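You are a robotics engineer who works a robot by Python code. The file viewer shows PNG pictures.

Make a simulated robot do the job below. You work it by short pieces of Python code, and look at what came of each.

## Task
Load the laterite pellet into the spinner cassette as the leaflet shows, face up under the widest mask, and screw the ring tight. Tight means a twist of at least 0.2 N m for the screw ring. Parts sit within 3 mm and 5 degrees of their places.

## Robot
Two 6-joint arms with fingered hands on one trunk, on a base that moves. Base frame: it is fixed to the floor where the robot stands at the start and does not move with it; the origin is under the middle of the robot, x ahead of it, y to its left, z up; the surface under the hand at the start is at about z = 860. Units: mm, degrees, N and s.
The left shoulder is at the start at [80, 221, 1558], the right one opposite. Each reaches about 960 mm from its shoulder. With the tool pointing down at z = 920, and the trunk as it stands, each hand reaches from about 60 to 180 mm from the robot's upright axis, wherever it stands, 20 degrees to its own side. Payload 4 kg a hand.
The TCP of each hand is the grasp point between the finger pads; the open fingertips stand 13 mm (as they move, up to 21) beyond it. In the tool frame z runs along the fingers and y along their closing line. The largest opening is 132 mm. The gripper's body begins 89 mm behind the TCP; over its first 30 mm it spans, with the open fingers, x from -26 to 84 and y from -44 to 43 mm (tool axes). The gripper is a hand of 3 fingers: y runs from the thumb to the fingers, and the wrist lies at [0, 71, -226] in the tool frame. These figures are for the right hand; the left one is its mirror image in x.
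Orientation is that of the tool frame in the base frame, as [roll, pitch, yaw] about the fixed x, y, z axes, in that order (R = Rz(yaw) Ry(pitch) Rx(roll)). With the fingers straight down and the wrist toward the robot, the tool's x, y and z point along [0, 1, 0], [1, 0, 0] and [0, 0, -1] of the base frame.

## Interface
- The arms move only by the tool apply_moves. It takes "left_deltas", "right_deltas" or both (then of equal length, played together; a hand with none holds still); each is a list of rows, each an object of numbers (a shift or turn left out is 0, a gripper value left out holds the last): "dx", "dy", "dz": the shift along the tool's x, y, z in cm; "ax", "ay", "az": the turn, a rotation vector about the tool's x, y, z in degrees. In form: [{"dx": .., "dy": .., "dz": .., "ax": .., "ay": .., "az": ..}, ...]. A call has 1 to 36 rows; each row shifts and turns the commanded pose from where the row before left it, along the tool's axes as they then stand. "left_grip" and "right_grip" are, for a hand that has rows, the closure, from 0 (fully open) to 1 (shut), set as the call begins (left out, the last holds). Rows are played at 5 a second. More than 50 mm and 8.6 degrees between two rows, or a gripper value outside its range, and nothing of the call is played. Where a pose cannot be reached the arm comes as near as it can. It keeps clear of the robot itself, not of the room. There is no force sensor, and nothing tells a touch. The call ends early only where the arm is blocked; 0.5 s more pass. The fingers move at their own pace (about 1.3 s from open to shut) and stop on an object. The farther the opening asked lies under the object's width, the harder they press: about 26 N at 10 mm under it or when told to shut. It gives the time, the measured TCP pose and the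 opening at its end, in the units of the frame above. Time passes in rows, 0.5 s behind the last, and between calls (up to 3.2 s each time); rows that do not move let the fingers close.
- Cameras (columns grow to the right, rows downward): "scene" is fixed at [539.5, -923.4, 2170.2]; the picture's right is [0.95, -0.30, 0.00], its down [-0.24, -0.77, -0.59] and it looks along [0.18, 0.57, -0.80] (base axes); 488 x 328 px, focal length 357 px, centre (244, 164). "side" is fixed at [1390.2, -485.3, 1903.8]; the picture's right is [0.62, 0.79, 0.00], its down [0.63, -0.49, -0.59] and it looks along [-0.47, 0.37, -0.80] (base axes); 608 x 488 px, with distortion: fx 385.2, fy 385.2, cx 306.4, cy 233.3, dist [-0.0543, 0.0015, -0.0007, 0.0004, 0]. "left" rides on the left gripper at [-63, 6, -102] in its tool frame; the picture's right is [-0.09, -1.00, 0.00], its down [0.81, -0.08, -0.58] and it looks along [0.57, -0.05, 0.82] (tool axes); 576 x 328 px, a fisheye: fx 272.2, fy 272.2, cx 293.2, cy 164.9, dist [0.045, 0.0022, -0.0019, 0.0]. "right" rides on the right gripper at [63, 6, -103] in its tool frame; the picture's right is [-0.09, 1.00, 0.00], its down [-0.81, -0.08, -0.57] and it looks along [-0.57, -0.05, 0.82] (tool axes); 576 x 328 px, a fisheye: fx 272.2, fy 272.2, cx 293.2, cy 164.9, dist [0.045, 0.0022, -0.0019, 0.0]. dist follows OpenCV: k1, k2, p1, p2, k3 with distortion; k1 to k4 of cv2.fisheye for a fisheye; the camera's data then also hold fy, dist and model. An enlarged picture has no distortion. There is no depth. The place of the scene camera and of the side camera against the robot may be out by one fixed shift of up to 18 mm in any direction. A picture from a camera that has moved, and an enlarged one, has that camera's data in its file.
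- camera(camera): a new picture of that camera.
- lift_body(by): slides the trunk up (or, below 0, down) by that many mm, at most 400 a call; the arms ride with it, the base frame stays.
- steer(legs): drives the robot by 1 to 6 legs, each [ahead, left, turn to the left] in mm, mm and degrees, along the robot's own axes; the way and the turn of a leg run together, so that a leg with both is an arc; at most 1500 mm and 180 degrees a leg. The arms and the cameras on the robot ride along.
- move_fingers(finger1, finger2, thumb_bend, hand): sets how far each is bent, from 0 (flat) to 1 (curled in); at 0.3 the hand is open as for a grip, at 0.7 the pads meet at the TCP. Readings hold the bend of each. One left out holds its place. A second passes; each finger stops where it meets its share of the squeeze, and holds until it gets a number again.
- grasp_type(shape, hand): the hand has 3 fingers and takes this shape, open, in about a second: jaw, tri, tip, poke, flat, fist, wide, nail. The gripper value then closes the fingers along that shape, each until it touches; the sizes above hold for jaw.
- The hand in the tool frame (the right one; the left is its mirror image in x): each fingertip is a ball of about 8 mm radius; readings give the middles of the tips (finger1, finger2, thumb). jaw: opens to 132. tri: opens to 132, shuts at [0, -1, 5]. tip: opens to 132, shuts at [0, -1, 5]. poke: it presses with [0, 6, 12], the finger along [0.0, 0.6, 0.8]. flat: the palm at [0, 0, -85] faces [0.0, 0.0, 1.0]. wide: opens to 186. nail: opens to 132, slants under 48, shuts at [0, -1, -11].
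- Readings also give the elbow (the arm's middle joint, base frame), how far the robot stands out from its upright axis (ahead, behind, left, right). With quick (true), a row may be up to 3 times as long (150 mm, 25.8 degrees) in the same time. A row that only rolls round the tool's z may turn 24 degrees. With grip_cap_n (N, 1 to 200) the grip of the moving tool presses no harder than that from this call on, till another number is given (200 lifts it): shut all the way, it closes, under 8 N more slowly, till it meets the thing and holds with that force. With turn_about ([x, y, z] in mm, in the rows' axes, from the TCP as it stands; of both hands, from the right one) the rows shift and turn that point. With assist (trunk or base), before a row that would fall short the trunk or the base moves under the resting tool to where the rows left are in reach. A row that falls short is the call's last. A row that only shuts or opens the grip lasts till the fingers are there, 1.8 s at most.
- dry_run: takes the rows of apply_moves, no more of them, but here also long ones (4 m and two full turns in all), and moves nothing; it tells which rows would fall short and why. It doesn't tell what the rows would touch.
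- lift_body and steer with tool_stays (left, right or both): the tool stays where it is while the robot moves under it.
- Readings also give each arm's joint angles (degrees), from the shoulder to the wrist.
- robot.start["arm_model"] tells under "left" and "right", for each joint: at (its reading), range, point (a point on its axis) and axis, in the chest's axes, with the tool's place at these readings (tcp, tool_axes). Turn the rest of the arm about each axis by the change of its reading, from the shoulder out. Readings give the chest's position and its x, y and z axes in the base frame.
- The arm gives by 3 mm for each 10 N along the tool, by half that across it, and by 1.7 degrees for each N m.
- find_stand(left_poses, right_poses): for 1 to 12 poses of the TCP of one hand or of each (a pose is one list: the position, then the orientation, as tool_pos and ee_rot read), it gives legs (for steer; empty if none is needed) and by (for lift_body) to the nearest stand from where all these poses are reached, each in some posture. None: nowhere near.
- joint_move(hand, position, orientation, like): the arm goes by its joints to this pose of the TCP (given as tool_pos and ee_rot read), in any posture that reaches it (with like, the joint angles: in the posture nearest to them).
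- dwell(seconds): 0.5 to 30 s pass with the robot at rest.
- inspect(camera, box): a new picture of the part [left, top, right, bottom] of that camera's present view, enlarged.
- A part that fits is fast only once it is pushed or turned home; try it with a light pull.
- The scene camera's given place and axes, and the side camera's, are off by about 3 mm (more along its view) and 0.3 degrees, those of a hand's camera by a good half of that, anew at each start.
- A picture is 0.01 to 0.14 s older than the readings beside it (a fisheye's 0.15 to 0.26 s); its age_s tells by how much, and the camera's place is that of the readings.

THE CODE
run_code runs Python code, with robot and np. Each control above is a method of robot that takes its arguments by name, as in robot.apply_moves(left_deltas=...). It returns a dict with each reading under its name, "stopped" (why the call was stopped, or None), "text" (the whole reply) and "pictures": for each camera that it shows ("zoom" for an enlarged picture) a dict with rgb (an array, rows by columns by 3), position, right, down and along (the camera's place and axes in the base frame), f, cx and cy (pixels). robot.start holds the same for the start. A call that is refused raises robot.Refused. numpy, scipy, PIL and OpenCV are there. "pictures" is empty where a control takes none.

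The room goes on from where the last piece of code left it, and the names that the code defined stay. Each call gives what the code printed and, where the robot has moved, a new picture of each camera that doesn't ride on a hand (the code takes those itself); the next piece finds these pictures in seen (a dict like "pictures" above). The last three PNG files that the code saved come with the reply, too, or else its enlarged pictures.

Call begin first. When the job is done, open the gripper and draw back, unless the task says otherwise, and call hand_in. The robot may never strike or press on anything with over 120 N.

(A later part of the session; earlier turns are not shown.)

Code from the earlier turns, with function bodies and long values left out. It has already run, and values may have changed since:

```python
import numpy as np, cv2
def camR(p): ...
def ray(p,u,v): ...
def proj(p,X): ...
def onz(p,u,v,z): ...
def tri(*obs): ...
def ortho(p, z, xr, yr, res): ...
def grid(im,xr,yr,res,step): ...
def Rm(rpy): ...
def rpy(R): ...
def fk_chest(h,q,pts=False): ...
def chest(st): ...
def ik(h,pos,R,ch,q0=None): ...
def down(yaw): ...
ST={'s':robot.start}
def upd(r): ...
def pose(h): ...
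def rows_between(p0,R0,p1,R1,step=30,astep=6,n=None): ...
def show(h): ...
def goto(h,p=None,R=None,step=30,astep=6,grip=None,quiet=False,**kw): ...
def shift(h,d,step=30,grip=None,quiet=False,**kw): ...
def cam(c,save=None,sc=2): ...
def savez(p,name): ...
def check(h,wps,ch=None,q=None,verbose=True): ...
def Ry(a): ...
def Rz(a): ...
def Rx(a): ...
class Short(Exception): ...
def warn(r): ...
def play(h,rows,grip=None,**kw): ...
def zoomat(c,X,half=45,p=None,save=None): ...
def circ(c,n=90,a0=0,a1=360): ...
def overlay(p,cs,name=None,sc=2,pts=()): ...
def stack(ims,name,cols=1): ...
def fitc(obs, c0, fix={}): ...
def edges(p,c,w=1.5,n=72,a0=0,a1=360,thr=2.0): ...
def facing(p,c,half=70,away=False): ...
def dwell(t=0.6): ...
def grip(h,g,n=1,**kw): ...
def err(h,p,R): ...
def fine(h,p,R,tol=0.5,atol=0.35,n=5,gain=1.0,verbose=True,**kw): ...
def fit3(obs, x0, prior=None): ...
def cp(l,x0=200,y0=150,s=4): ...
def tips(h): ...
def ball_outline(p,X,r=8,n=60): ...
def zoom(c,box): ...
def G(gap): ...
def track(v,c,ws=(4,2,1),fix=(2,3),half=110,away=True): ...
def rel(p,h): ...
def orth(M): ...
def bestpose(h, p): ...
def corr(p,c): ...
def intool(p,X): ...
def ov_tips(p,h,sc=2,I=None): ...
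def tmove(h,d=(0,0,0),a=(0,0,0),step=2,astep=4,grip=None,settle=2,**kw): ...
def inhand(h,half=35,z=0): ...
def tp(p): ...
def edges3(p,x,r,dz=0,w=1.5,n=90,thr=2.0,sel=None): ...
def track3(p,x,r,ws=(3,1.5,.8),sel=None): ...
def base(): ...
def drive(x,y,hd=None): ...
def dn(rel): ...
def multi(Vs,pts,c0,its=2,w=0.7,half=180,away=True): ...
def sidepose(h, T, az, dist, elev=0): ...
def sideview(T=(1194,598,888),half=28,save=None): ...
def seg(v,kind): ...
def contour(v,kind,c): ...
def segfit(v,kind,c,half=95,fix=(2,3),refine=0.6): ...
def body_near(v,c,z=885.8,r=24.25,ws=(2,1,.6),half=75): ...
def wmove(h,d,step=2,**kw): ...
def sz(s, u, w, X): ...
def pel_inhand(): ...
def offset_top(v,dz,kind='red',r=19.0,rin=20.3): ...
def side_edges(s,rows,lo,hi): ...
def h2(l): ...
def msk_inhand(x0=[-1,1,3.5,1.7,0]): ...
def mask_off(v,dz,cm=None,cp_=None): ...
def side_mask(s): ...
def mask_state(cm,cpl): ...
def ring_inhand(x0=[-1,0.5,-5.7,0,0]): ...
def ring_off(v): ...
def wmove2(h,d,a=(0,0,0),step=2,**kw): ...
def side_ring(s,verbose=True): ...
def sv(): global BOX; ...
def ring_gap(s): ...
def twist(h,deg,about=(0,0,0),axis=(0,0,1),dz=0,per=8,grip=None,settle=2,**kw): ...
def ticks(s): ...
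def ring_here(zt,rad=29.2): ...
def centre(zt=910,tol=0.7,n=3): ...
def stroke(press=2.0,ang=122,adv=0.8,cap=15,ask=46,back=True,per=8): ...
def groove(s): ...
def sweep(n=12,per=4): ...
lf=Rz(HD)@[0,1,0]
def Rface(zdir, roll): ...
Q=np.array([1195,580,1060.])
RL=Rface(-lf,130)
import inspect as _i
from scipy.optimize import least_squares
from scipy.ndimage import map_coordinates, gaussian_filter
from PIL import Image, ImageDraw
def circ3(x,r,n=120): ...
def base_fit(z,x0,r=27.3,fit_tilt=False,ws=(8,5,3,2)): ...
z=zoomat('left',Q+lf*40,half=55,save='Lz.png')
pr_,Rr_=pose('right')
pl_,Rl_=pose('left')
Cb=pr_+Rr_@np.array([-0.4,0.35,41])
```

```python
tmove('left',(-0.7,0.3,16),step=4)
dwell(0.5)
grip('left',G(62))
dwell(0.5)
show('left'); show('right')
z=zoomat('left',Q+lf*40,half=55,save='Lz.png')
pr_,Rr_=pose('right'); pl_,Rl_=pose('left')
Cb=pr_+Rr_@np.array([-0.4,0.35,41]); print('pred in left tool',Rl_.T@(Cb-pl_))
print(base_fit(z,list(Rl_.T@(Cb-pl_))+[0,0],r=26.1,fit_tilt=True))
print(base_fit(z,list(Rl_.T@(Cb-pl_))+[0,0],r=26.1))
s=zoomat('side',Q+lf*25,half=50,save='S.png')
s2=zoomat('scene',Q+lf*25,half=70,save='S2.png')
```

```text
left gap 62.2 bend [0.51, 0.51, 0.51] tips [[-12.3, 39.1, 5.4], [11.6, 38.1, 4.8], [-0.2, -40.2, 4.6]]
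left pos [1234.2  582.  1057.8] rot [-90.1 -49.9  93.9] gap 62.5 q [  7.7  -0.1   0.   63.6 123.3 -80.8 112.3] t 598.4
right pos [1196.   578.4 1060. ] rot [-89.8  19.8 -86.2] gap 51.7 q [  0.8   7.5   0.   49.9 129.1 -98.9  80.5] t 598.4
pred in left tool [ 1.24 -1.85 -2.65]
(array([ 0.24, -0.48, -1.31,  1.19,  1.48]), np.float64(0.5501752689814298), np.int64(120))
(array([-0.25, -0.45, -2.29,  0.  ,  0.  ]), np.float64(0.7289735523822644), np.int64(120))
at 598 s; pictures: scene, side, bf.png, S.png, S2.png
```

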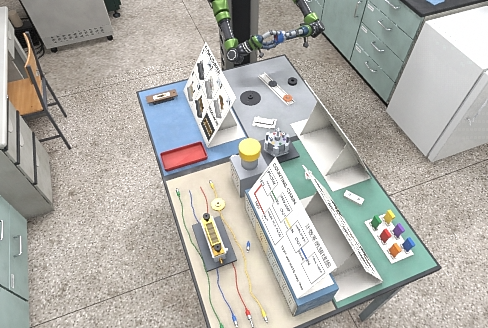

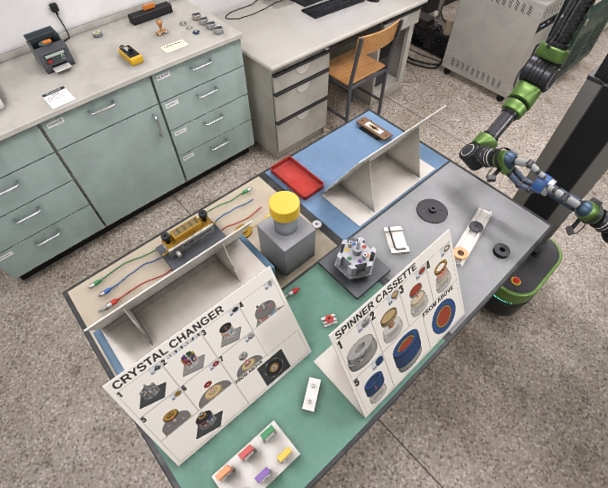

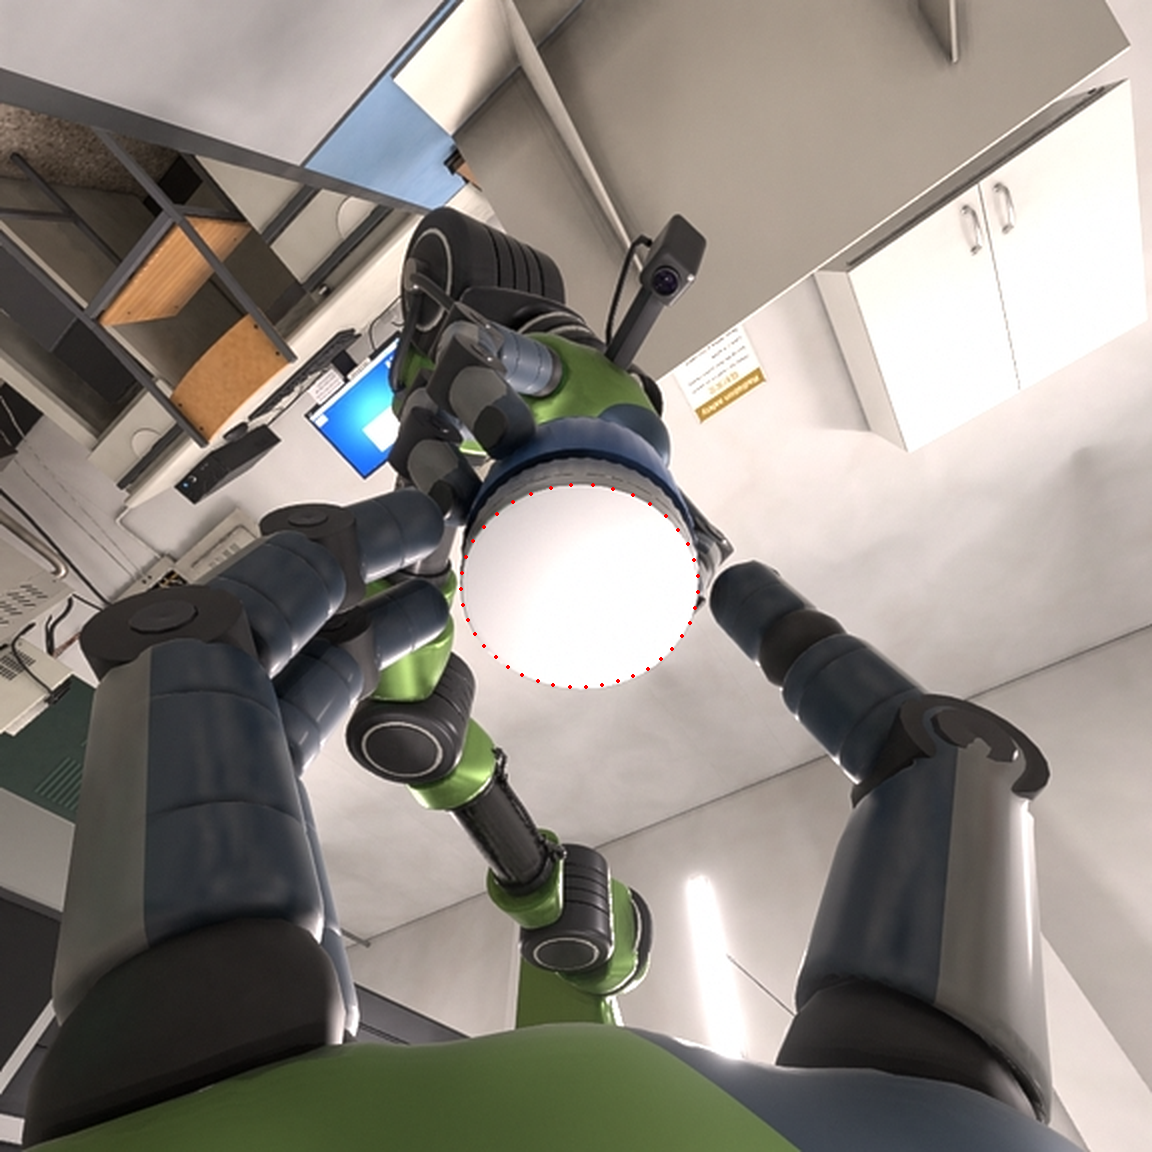

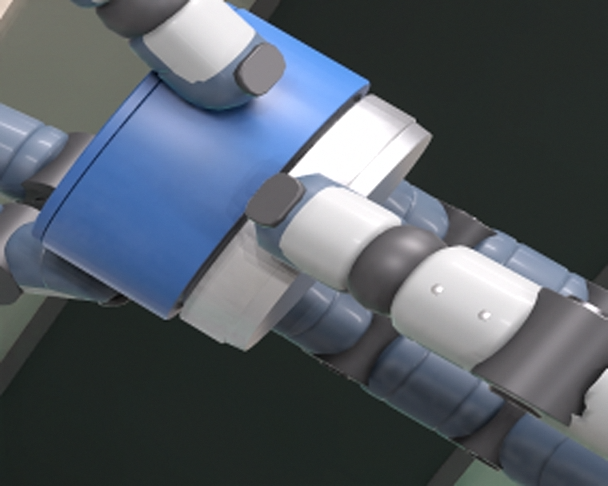

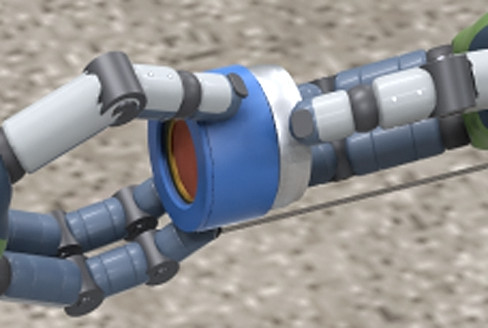

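```python
pl0=cam('left'); pr0=cam('right')
ref_free={'left':pose('left'),'right':pose('right')}
grip('left',G(44),n=3,grip_cap_n=8)
dwell(0.5)
show('left'); show('right')
grip('left',G(38),n=3,grip_cap_n=22)
dwell(0.5)
show('left'); show('right')
z=zoomat('left',Q+lf*40,half=55,save='Lz.png')
print(base_fit(z,[0,0,-2,0,0],r=26.1,fit_tilt=True))
print(ring_inhand())
s=zoomat('side',Q+lf*25,half=50,save='S.png')
s2=zoomat('scene',Q+lf*25,half=70,save='S2.png')
```

```text
left gap 49.8 bend [0.56, 0.55, 0.55] tips [[-12.1, 32.0, 5.6], [11.9, 31.9, 4.6], [0.4, -34.3, 4.1]]
left pos [1233.8  581.7 1057.4] rot [-90.2 -50.   94.1] gap 49.3 q [  7.6   0.    0.   63.4 123.3 -80.7 112.2] t 600.4
right pos [1196.   578.5 1059.8] rot [-89.9  19.7 -86.2] gap 52.0 q [  0.9   7.5   0.   50.  128.9 -98.9  80.6] t 600.4
left gap 48.4 bend [0.56, 0.56, 0.55] tips [[-12.2, 30.6, 5.6], [11.9, 31.9, 4.6], [0.0, -32.8, 3.4]]
left pos [1233.7  581.7 1057.5] rot [-90.2 -50.   94.1] gap 48.4 q [  7.6   0.    0.   63.4 123.3 -80.7 112.2] t 601.8
right pos [1196.1  578.6 1059.7] rot [-90.   19.6 -86.1] gap 52.0 q [  0.9   7.5   0.   50.  128.9 -98.8  80.6] t 601.8
(array([ 0.2 ,  0.67, -2.49,  1.61,  0.65]), np.float64(0.6030178853900552), np.int64(120))
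(array([-0.35,  0.61, -6.12, -1.63, -0.9 ]), 0.16731589726343737)
at 602 s; pictures: scene, side, bf.png, S.png, S2.png
```

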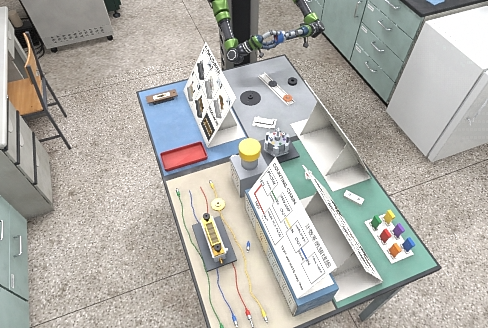

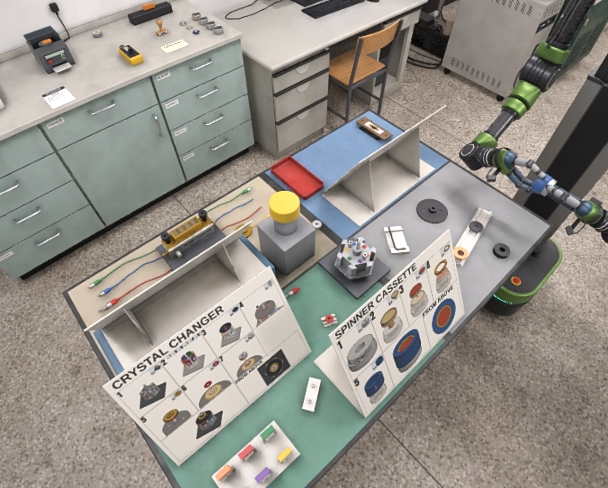

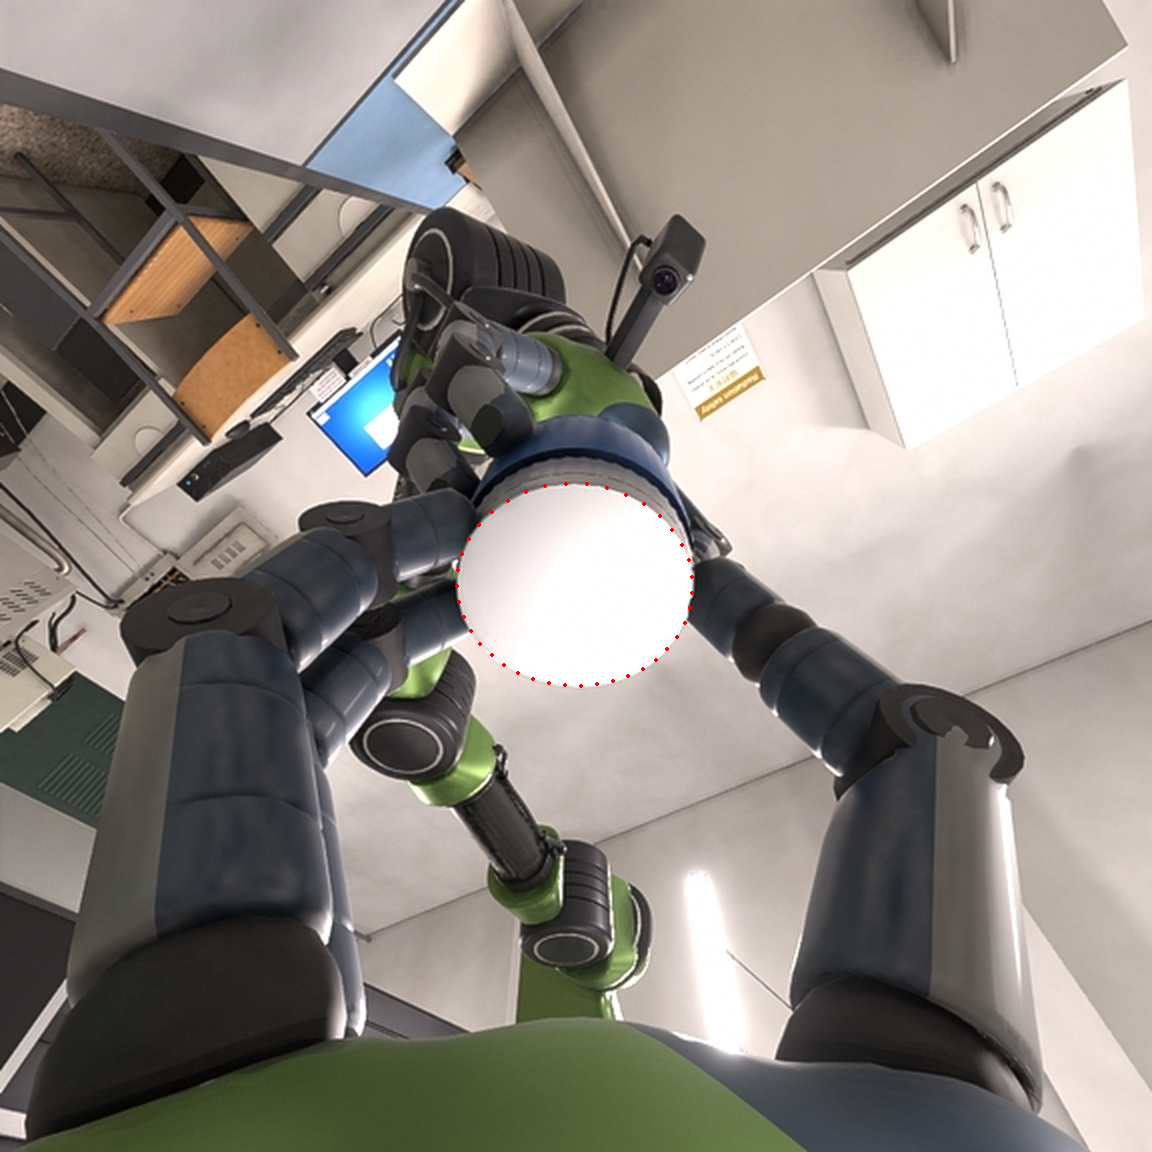

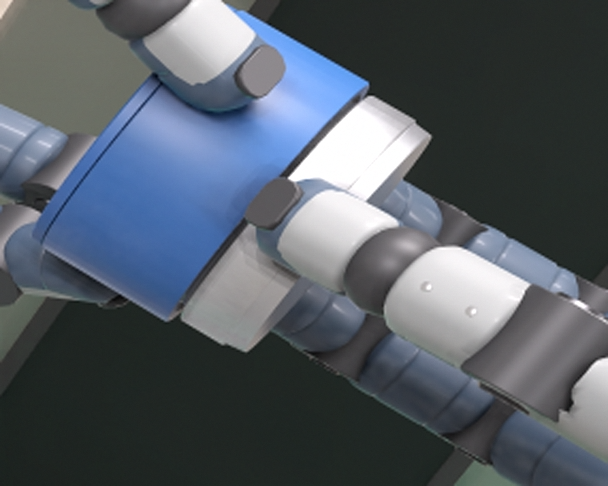

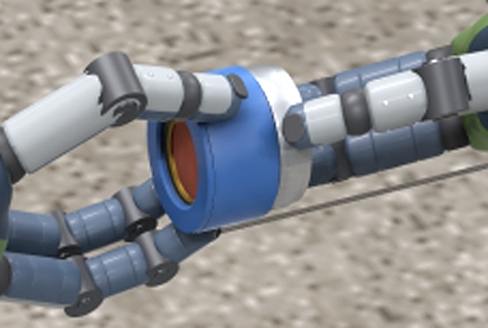

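```python
import cv2
from scipy.spatial.transform import Rotation as Rot
MASKS={'left':[(10,10,165,100),(10,100,90,130),(370,5,560,120),(430,120,570,175),(330,250,380,320)],
       'right':[(20,10,225,110),(380,5,560,90),(520,90,570,300),(10,110,100,180),(310,230,400,320)]}
def rays_tool(p,uv):
    v=tp(p); return np.array([ray(v,u,w)[1] if isinstance(ray(v,u,w),tuple) else ray(v,u,w) for u,w in uv])
def bgrot(h,p0,p1):
    g0=cv2.cvtColor(p0['rgb'],cv2.COLOR_RGB2GRAY); g1=cv2.cvtColor(p1['rgb'],cv2.COLOR_RGB2GRAY)
    m=np.zeros_like(g0)
    for a,b,c,d in MASKS[h]: m[b:d,a:c]=255
    f=cv2.goodFeaturesToTrack(g0,200,0.02,5,mask=m)
    f1,st,er=cv2.calcOpticalFlowPyrLK(g0,g1,f,None,winSize=(15,15),maxLevel=4)
    ok=st[:,0]==1
    A=rays_tool(p0,f[ok,0]); B=rays_tool(p0,f1[ok,0])
    A/=np.linalg.norm(A,axis=1)[:,None]; B/=np.linalg.norm(B,axis=1)[:,None]
    w=np.ones(len(A))
    for it in range(8):
        R,_=Rot.align_vectors(A,B,weights=w); e=np.degrees(np.linalg.norm(A-R.apply(B),axis=1)); w=1/(1+(e/max(0.04,np.median(e)))**2)
    return np.round(R.as_rotvec(degrees=True),2), round(float(np.median(e)),3), len(A)
def relrot(h,ref): 
    p,R=pose(h); return np.round(Rot.from_matrix(ref[1].T@R).as_rotvec(degrees=True),2), np.round(ref[1].T@(p-ref[0]),1)
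pl1=cam('left'); pr1=cam('right'); ref={'left':pose('left'),'right':pose('right')}
print('grip effect', bgrot('left',pl0,pl1), bgrot('right',pr0,pr1))
tot=0
def tstep(d):
    global tot
    twist('right',d,about=(-0.35,0.5,0)); tot+=d
    a=cam('left'); b=cam('right')
    print('cmd %.1f'%tot,'| L img',bgrot('left',pl1,a),'rd',relrot('left',ref['left']),'| R img',bgrot('right',pr1,b),'rd',relrot('right',ref['right']),'gaps',ST['s']['left_finger_gap'],ST['s']['right_finger_gap'])
    return a,b
for k in range(3): a,b=tstep(1.5)
s=zoomat('side',Q+lf*25,half=50,save='S.png')
```

```text
Traceback (most recent call last):
  File "code112", line 23, in <module>
    print('grip effect', bgrot('left',pl0,pl1), bgrot('right',pr0,pr1))
                         ~~~~~^^^^^^^^^^^^^^^^
  File "code112", line 14, in bgrot
    A=rays_tool(p0,f[ok,0]); B=rays_tool(p0,f1[ok,0])
  File "code112", line 6, in rays_tool
    v=tp(p); return np.array([ray(v,u,w)[1] if isinstance(ray(v,u,w),tuple) else ray(v,u,w) for u,w in uv])
  File "code35", line 7, in tp
    p0,R0=p['tool']; q=dict(p); q['position']=R0.T@(p['position']-p0); q['right'],q['down'],q['along']=(R0.T@camR(p)).T; return q
          ~^^^^^^^^
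KeyError: 'tool'
at 602 s; pictures: none, as the robot has not moved
```

```python
print(pl0.keys(), pl1.keys())
print(ray(pl1,100,100))
```

```text
dict_keys(['position', 'right', 'down', 'along', 'f', 'cx', 'cy', 'fy', 'dist', 'model', 'age_s', 'rgb']) dict_keys(['position', 'right', 'down', 'along', 'f', 'cx', 'cy', 'fy', 'dist', 'model', 'age_s', 'rgb'])
(array([1340.4,  553.4, 1007.6]), array([-0.78,  0.61, -0.15]))
at 602 s; pictures: none, as the robot has not moved
```

```python
CAMT={}
for h,p in (('left',pl1),('right',pr1)):
    q=dict(p); q['tool']=pose(h); CAMT[h]=tp(q); print(h,CAMT[h]['position'],CAMT[h]['along'])
def bgrot(h,p0,p1):
    g0=cv2.cvtColor(p0['rgb'],cv2.COLOR_RGB2GRAY); g1=cv2.cvtColor(p1['rgb'],cv2.COLOR_RGB2GRAY)
    m=np.zeros_like(g0)
    for a,b,c,d in MASKS[h]: m[b:d,a:c]=255
    f=cv2.goodFeaturesToTrack(g0,200,0.02,5,mask=m)
    f1,st,er=cv2.calcOpticalFlowPyrLK(g0,g1,f,None,winSize=(15,15),maxLevel=4)
    ok=st[:,0]==1
    A=np.array([ray(CAMT[h],u,w)[1] for u,w in f[ok,0]]); B=np.array([ray(CAMT[h],u,w)[1] for u,w in f1[ok,0]])
    A/=np.linalg.norm(A,axis=1)[:,None]; B/=np.linalg.norm(B,axis=1)[:,None]
    w=np.ones(len(A))
    for it in range(8):
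        R,_=Rot.align_vectors(A,B,weights=w); e=np.degrees(np.linalg.norm(A-R.apply(B),axis=1)); w=1/(1+(e/max(0.04,np.median(e)))**2)
    return np.round(R.as_rotvec(degrees=True),2), round(float(np.median(e)),3), len(A)
print('grip effect', bgrot('left',pl0,pl1), bgrot('right',pr0,pr1))
tot=0
def tstep(d):
    global tot
    twist('right',d,about=(-0.35,0.5,0)); tot+=d
    a=cam('left'); b=cam('right')
    print('cmd %.1f'%tot,'| L img',bgrot('left',pl1,a),'rd',relrot('left',ref['left']),'| R img',bgrot('right',pr1,b),'rd',relrot('right',ref['right']),'gaps',ST['s']['left_finger_gap'],ST['s']['right_finger_gap'])
    return a,b
for k in range(3): a,b=tstep(1.5)
s=zoomat('side',Q+lf*25,half=50,save='S.png')
```

```text
left [ -61.27    4.97 -104.39] [ 0.57 -0.05  0.82]
right [  62.07    6.67 -101.36] [-0.57 -0.06  0.82]
grip effect (array([-0.02, -0.01,  0.01]), 0.025, 91) (array([-0.16, -0.04, -0.  ]), 0.016, 200)
cmd 1.5 | L img (array([-0.06,  0.01, -0.14]), 0.027, 93) rd (array([-0.15,  0.13, -0.1 ]), array([ 0.5, -0.1, -1.1])) | R img (array([-0.2 ,  0.01,  1.47]), 0.024, 199) rd (array([-0.13, -0.1 ,  1.6 ]), array([-1.7,  0.5,  1.2])) gaps 48.2 52.0
cmd 3.0 | L img (array([-0.09, -0.01, -0.25]), 0.034, 93) rd (array([-0.15,  0.13, -0.2 ]), array([ 0.3, -0.1, -1.2])) | R img (array([ 0.03, -0.12,  2.63]), 0.148, 163) rd (array([ 0.06, -0.09,  2.8 ]), array([-1.2,  0.8,  1.4])) gaps 48.2 52.0
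cmd 4.5 | L img (array([-0.1 ,  0.01, -0.37]), 0.032, 93) rd (array([-0.12, -0.06, -0.4 ]), array([ 0.6, -0.2, -1.3])) | R img (array([-0.16, -0.1 ,  3.88]), 0.054, 176) rd (array([-0.14, -0.1 ,  4.2 ]), array([-1.3,  0.3,  1.5])) gaps 48.1 52.0
at 604 s; pictures: scene, side, S.png
```

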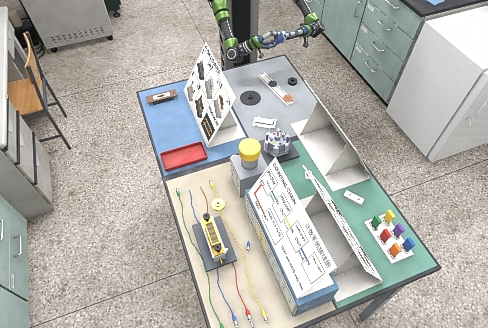

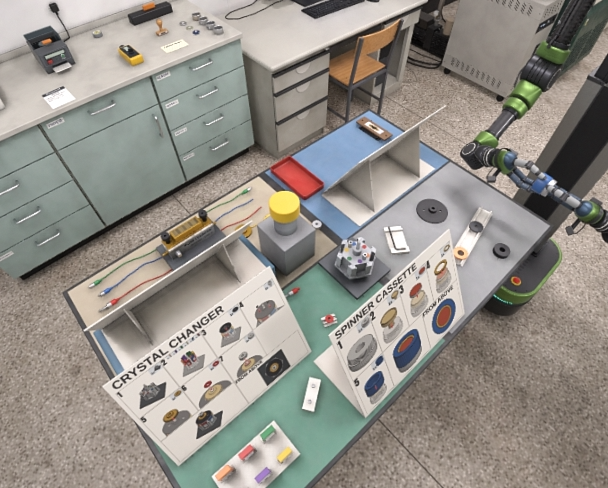

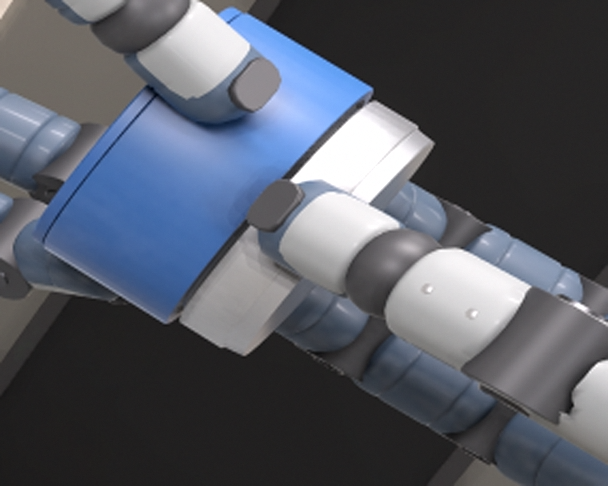

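```python
for k in range(4):
    a,b=tstep(1.5)
    if bgrot('left',pl1,a)[0][2]<-0.75: break
print(ST['s']['left_fingertips'],ST['s']['right_fingertips'])
print(ring_inhand())
z=zoomat('left',Q+lf*40,half=55,save='Lz.png')
print(base_fit(z,[0,0,-2,0,0],r=26.1,fit_tilt=True))
s=zoomat('side',Q+lf*25,half=50,save='S.png')
```

```text
cmd 6.0 | L img (array([-0.11,  0.04, -0.47]), 0.024, 93) rd (array([-0.18,  0.07, -0.5 ]), array([ 0.8, -0.3, -0.9])) | R img (array([-0.26, -0.08,  5.54]), 0.101, 167) rd (array([-0.18, -0.19,  5.7 ]), array([-1.4,  0.1,  1. ])) gaps 48.1 52.0
cmd 7.5 | L img (array([-0.14,  0.06, -0.58]), 0.028, 93) rd (array([-0.15,  0.13, -0.7 ]), array([ 1. , -0.1, -0.8])) | R img (array([-1.33,  0.02,  7.01]), 0.965, 177) rd (array([0.1 , 0.01, 7.2 ]), array([-2. ,  0.1,  0.8])) gaps 48.1 52.0
cmd 9.0 | L img (array([-0.19,  0.09, -0.8 ]), 0.025, 93) rd (array([-0.33,  0.2 , -1.  ]), array([ 1.4,  0.9, -0.5])) | R img (array([-0.27, -0.11,  8.06]), 0.161, 160) rd (array([0. , 0. , 8.3]), array([-2.1,  0.5,  0.7])) gaps 48.1 52.0
[[-11.7, 31.8, 5.3], [11.6, 29.9, 4.4], [-0.1, -31.8, 2.5]] [[11.6, 33.1, 5.4], [-11.5, 35.0, 5.3], [-0.1, -33.6, 2.8]]
(array([-0.81,  0.52, -6.02, -1.98,  1.98]), 0.1418309355918923)
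(array([-1.17,  0.25, -2.57,  0.57,  3.34]), np.float64(0.7561996857367158), np.int64(120))
at 606 s; pictures: scene, side, Lz.png, bf.png, S.png
```

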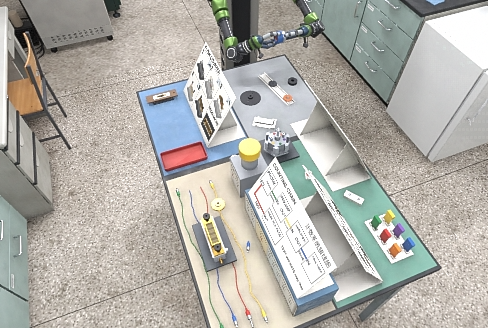

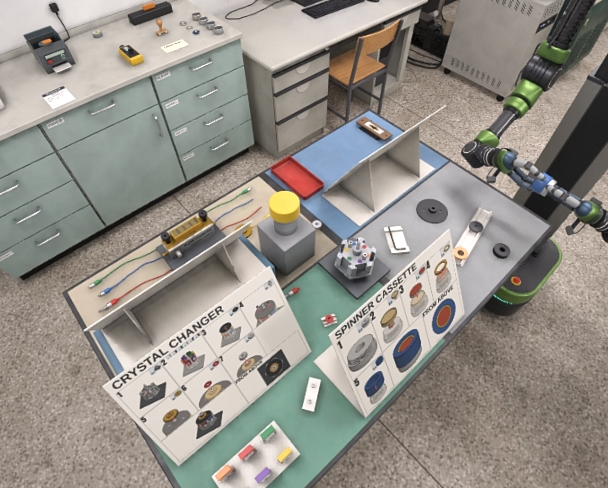

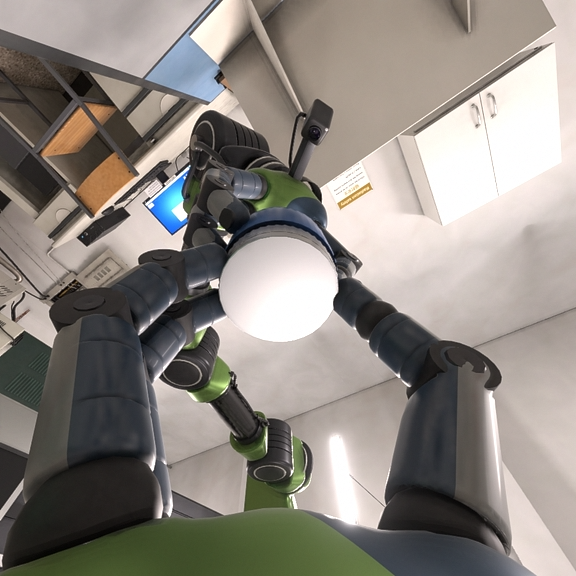

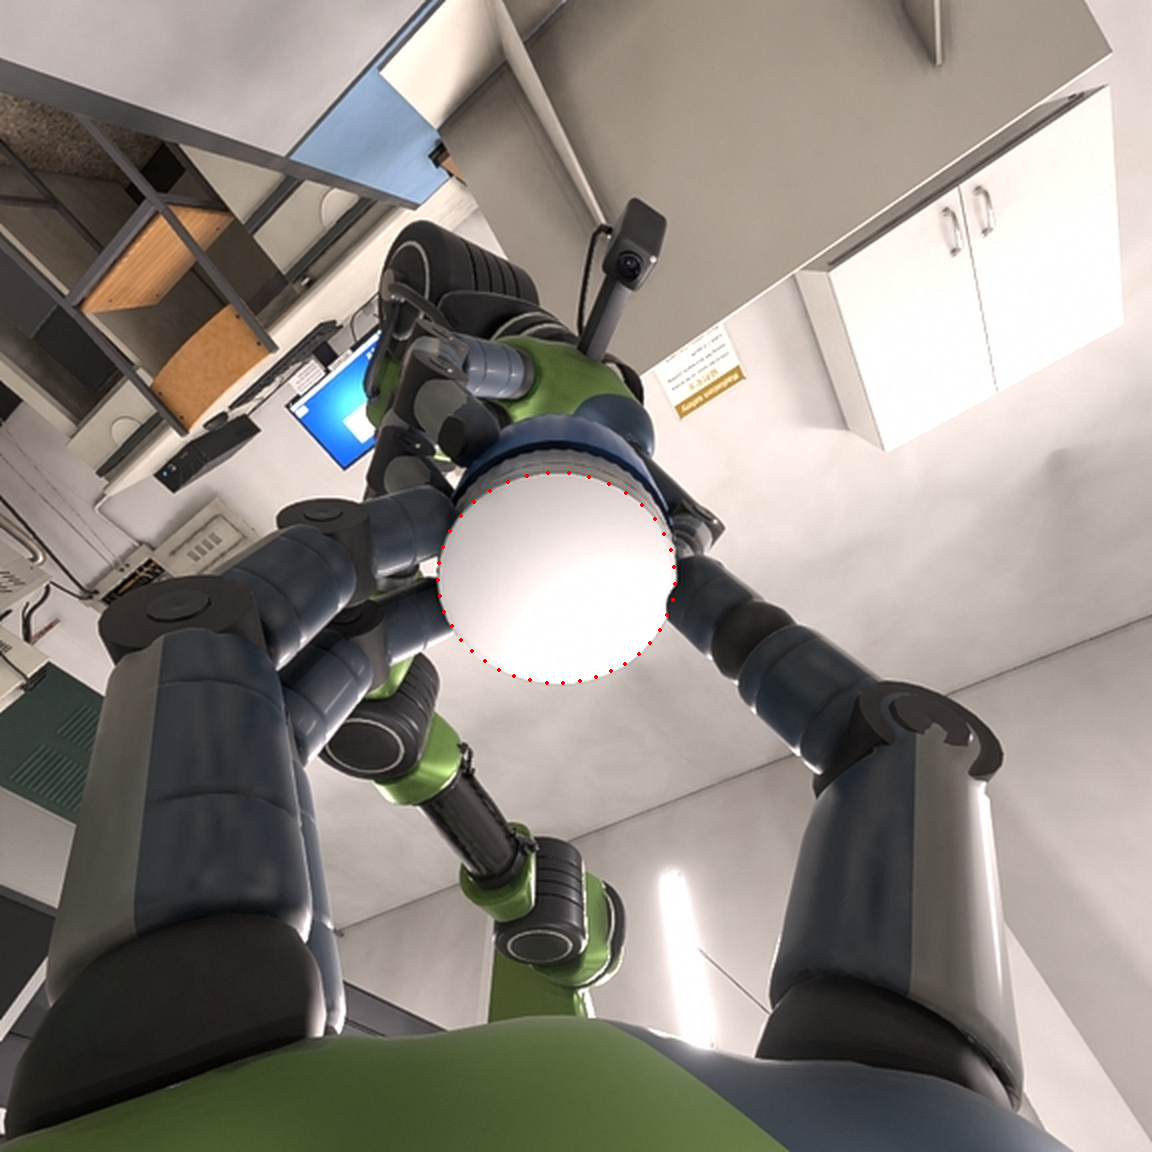

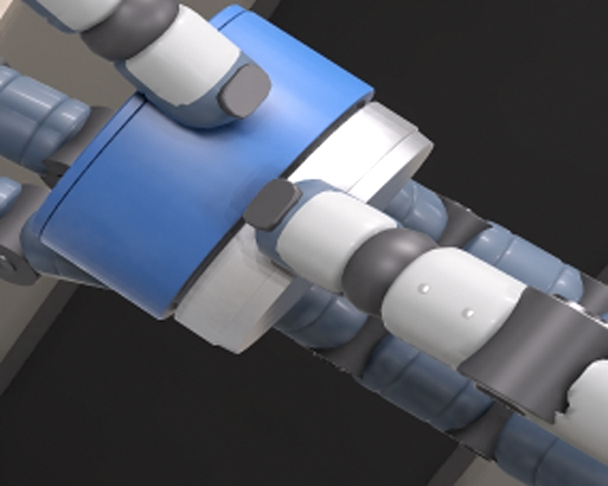

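```python
dwell(2)
a=cam('left'); print(bgrot('left',pl1,a), relrot('left',ref['left']), relrot('right',ref['right']))
print(ST['s']['left_fingertips'],ST['s']['right_fingertips'])
s=zoomat('side',Q+lf*30,half=28,save='S.png')
s2=zoomat('scene',Q+lf*25,half=55,save='S2.png')
pl_,Rl_=pose('left')
z=zoomat('left',pl_+Rl_@np.array([-18,22,10]),half=22,save='Lz.png')
```

```text
(array([-0.21,  0.07, -0.9 ]), 0.03, 93) (array([-0.33,  0.2 , -1.  ]), array([ 1.2,  0.8, -0.6])) (array([0. , 0. , 8.3]), array([-2. ,  0.6,  0.8]))
[[-11.7, 31.8, 5.3], [11.6, 29.9, 4.4], [-0.1, -31.8, 2.5]] [[11.6, 33.1, 5.4], [-11.5, 35.0, 5.3], [-0.1, -33.6, 2.8]]
at 608 s; pictures: scene, side, S.png, S2.png, Lz.png
```

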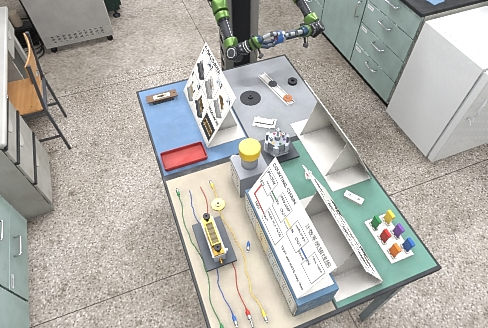

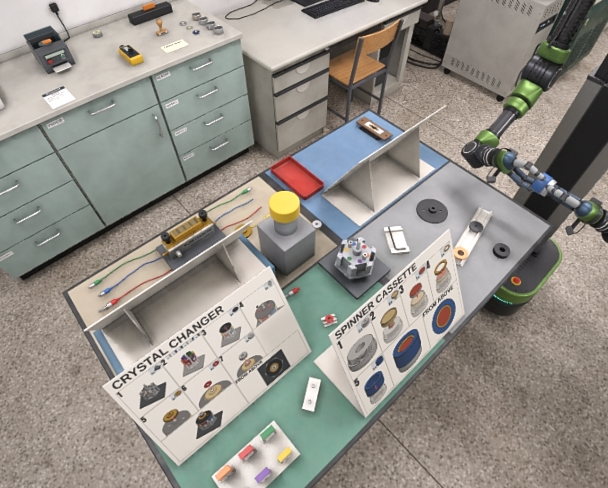

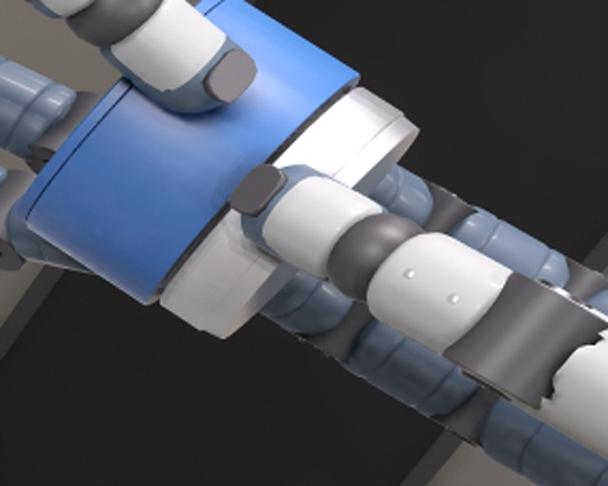

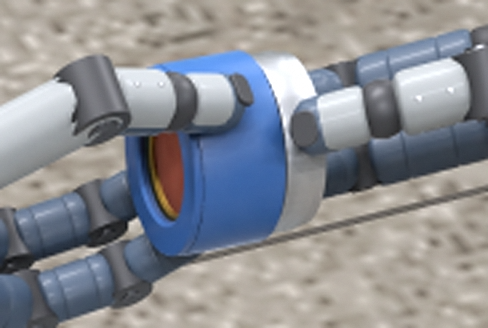

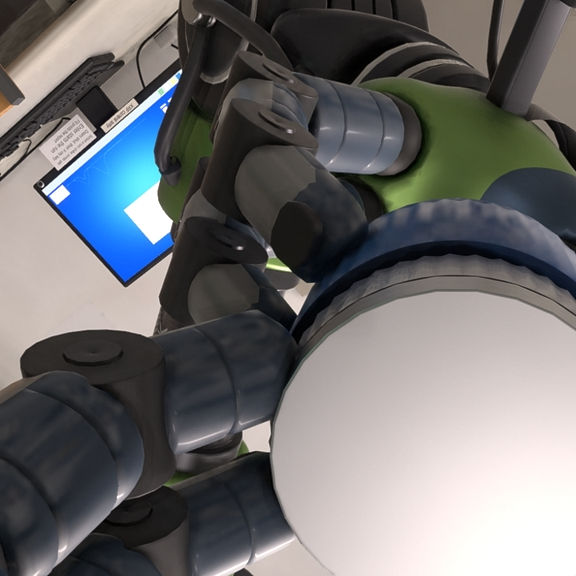

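```python
pre=(cam('left'),cam('right'))
grip('left',G(46),n=3)
grip('left',G(52),n=3)
grip('left',G(70),n=3)
dwell(1)
a=cam('left'); b=cam('right')
print('springback L',bgrot('left',pre[0],a),'R',bgrot('right',pre[1],b))
print(relrot('left',ref['left']), relrot('right',ref['right']))
show('right')
print(ring_inhand())
tmove('left',(0,0,-30),step=6)
tmove('left',(0,0,-110),step=20)
show('left'); show('right')
print(ring_inhand())
s=zoomat('side',Q+lf*20,half=45,save='S.png')
pr=cam('right','R.png')
```

```text
left gap 49.0 bend [0.55, 0.55, 0.55] tips [[-12.5, 33.3, 5.4], [12.5, 31.9, 5.6], [-0.5, -33.2, 4.0]]
left gap 52.8 bend [0.54, 0.54, 0.54] tips [[-11.7, 35.3, 4.8], [11.8, 34.0, 5.6], [-0.4, -35.0, 4.2]]
left gap 71.1 bend [0.49, 0.48, 0.49] tips [[-12.0, 43.2, 5.0], [12.2, 45.0, 5.7], [-0.1, -44.0, 3.8]]
springback L (array([ 0.22, -0.1 ,  0.87]), 0.051, 87) R (array([ 0.19, -0.14,  0.86]), 0.047, 198)
(array([ 0. , -0. ,  0.2]), array([ 1.8,  0.4, -0.7])) (array([ 0.12, -0.17,  9.2 ]), array([-1.1,  0.7, -0.3]))
right pos [1195.7  579.9 1059.4] rot [-89.8  28.8 -85.9] gap 52.0 q [  0.8   5.    0.   53.9 129.7 -92.3  88.8] t 612.3
(array([-0.56,  0.54, -6.02, -1.64,  0.47]), 0.1430298569335222)
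left pos [1372.7  589.3 1056.6] rot [-90.2 -49.9  94.2] gap 71.1 q [ 29.2   8.3   0.   52.9 113.2 -98.5 119.3] t 615.7
right pos [1196.1  580.  1059.5] rot [-89.8  28.8 -85.9] gap 52.0 q [  0.8   4.9   0.   54.  129.7 -92.3  88.8] t 615.7
(array([-0.57,  0.66, -6.07, -1.38,  0.36]), 0.1718313944055991)
at 616 s; pictures: scene, side, S.png, R.png
```

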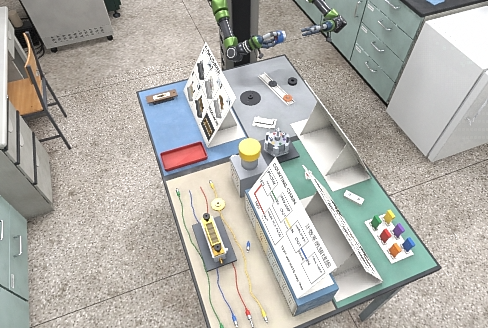

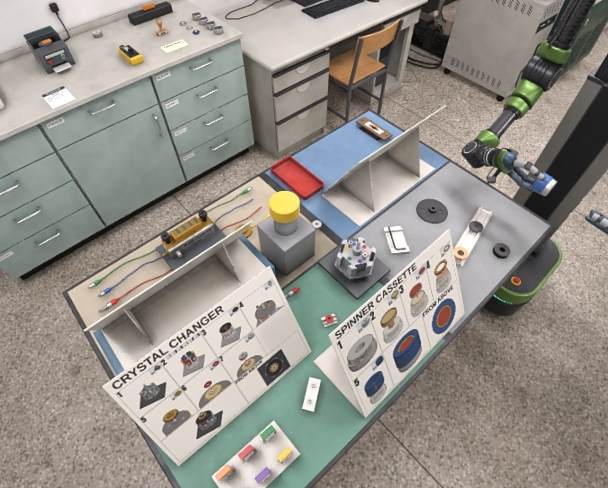

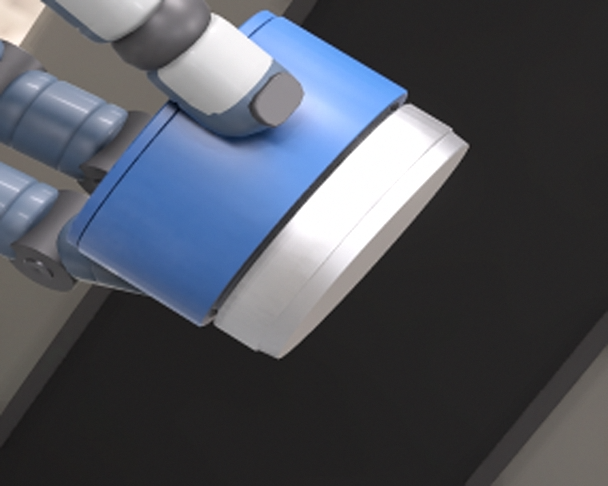

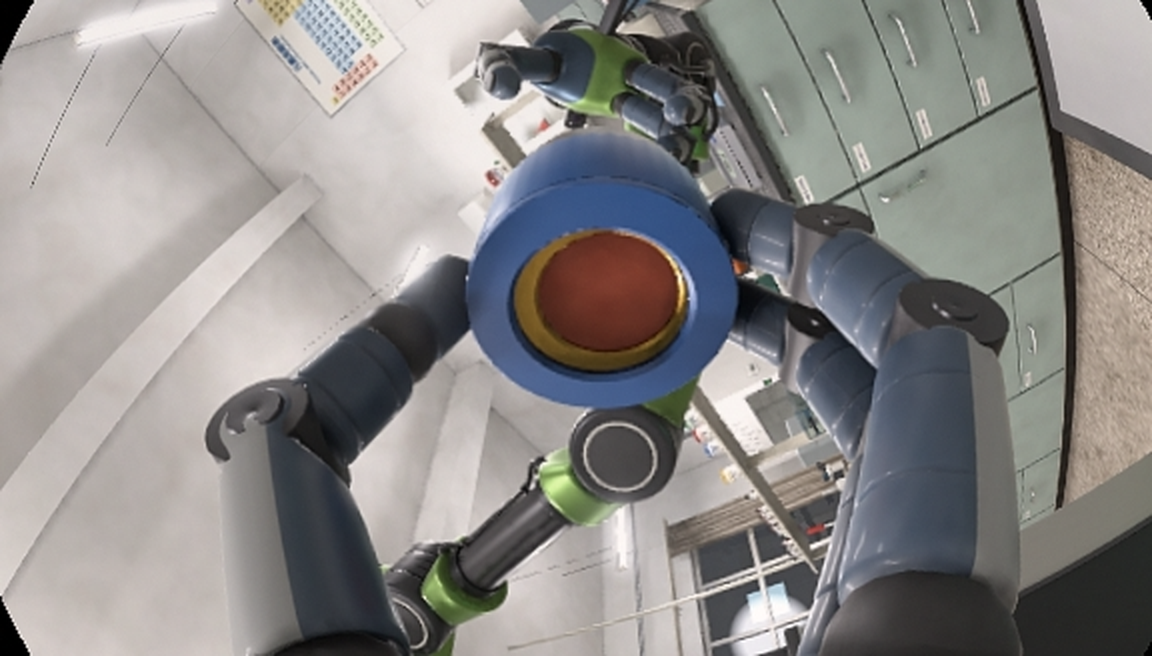

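```python
tmove('left',(0,0,-40),step=20)
P1=np.array([1197,597,990.]); R1=down(-112)
print(check('right',[(P1,R1),(np.array([1197,597,901.]),R1)]))
p0,R0=pose('right')
from scipy.spatial.transform import Slerp
sl=Slerp([0,1],Rot.from_matrix([R0,R1]))
goto('right',(p0+P1)/2,sl(0.5).as_matrix(),step=8,astep=3)
print(ring_inhand())
goto('right',P1,R1,step=8,astep=3)
dwell(0.5)
show('right'); print(ring_inhand())
pr=cam('right','R.png')
```

```text
right [1197.  597.  990.] q [-25.  -2.   0. 100.  26. -68. 138.] maxerr 0.0
right [1197.  597.  901.] q [-25.  -1.   0.  84.  30. -54. 130.] maxerr 0.0
[-25.46  -0.61   0.    84.03  29.83 -54.19 129.93]
right pos [1198.5  588.6 1025.6] rot [-138.4   19.5 -106.1] gap 51.6 q [ -3.   -5.6   0.   92.2  82.8 -69.7 108.9] t 620.3
(array([-1.52,  0.64, -5.64, -0.91,  2.35]), 0.13681001000755474)
right pos [1196.5  596.   988.4] rot [-180.     0.2 -111.7] gap 51.6 q [-25.3  -2.4   0.  101.2  26.2 -67.9 137.6] t 623.9
right pos [1196.4  596.   988.5] rot [-180.     0.2 -111.7] gap 51.6 q [-25.3  -2.4   0.  101.2  26.2 -67.9 137.6] t 624.4
(array([-1.12,  0.37, -6.06, -0.88,  2.46]), 0.16630149555572155)
at 624 s; pictures: scene, side, R.png
```

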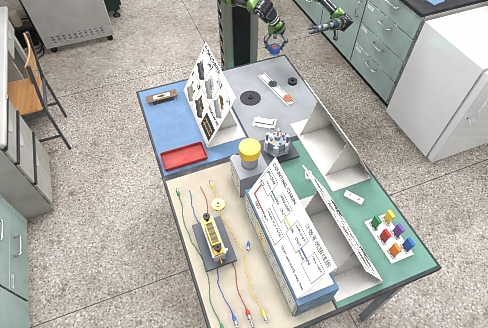

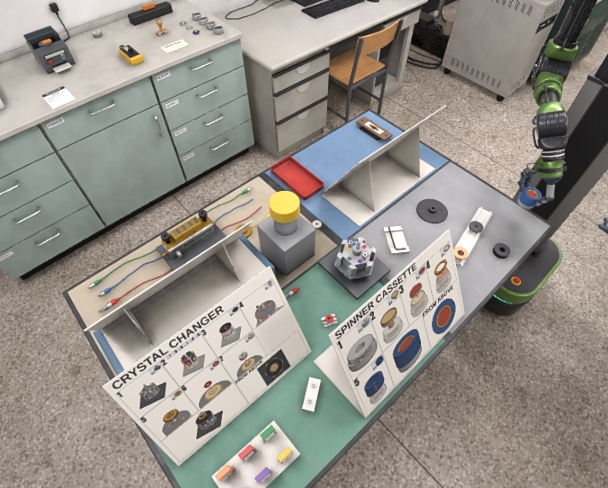

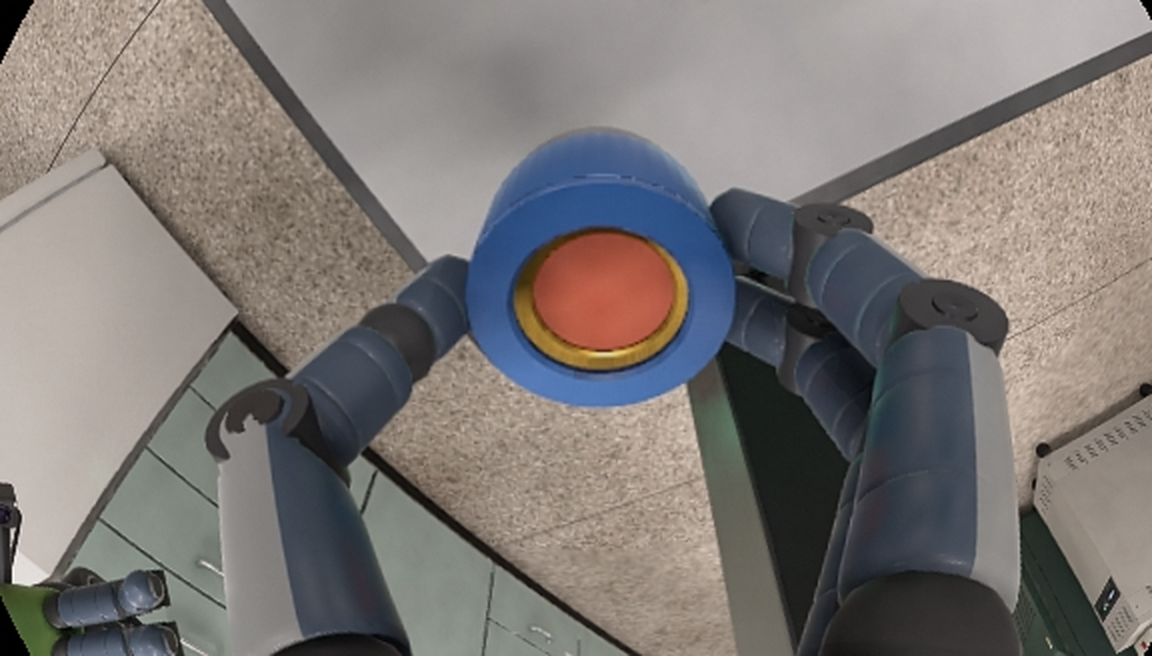

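```python
x,_=ring_inhand()
tmove('right',(0,0,0),(0.6,-2.0,0))
p,R=pose('right')
wmove('right',(1197-p[0],596-p[1],909-p[2]),step=8)
dwell(0.5)
show('right'); print(ring_inhand())
s=zoomat('side',np.array([1197,596,885.]),half=50,save='S.png')
s2=zoomat('scene',np.array([1197,596,885.]),half=60,save='S2.png')
pr=cam('right','R.png')
```

```text
right pos [1197.5  595.4  912.1] rot [-179.6    1.9 -111.8] gap 51.6 q [-24.5  -0.9   0.   86.7  31.2 -57.5 130.3] t 628.1
(array([-0.68,  0.59, -5.42, -0.6 ,  0.2 ]), 0.15676912916314542)
at 628 s; pictures: scene, side, S.png, S2.png, R.png
```

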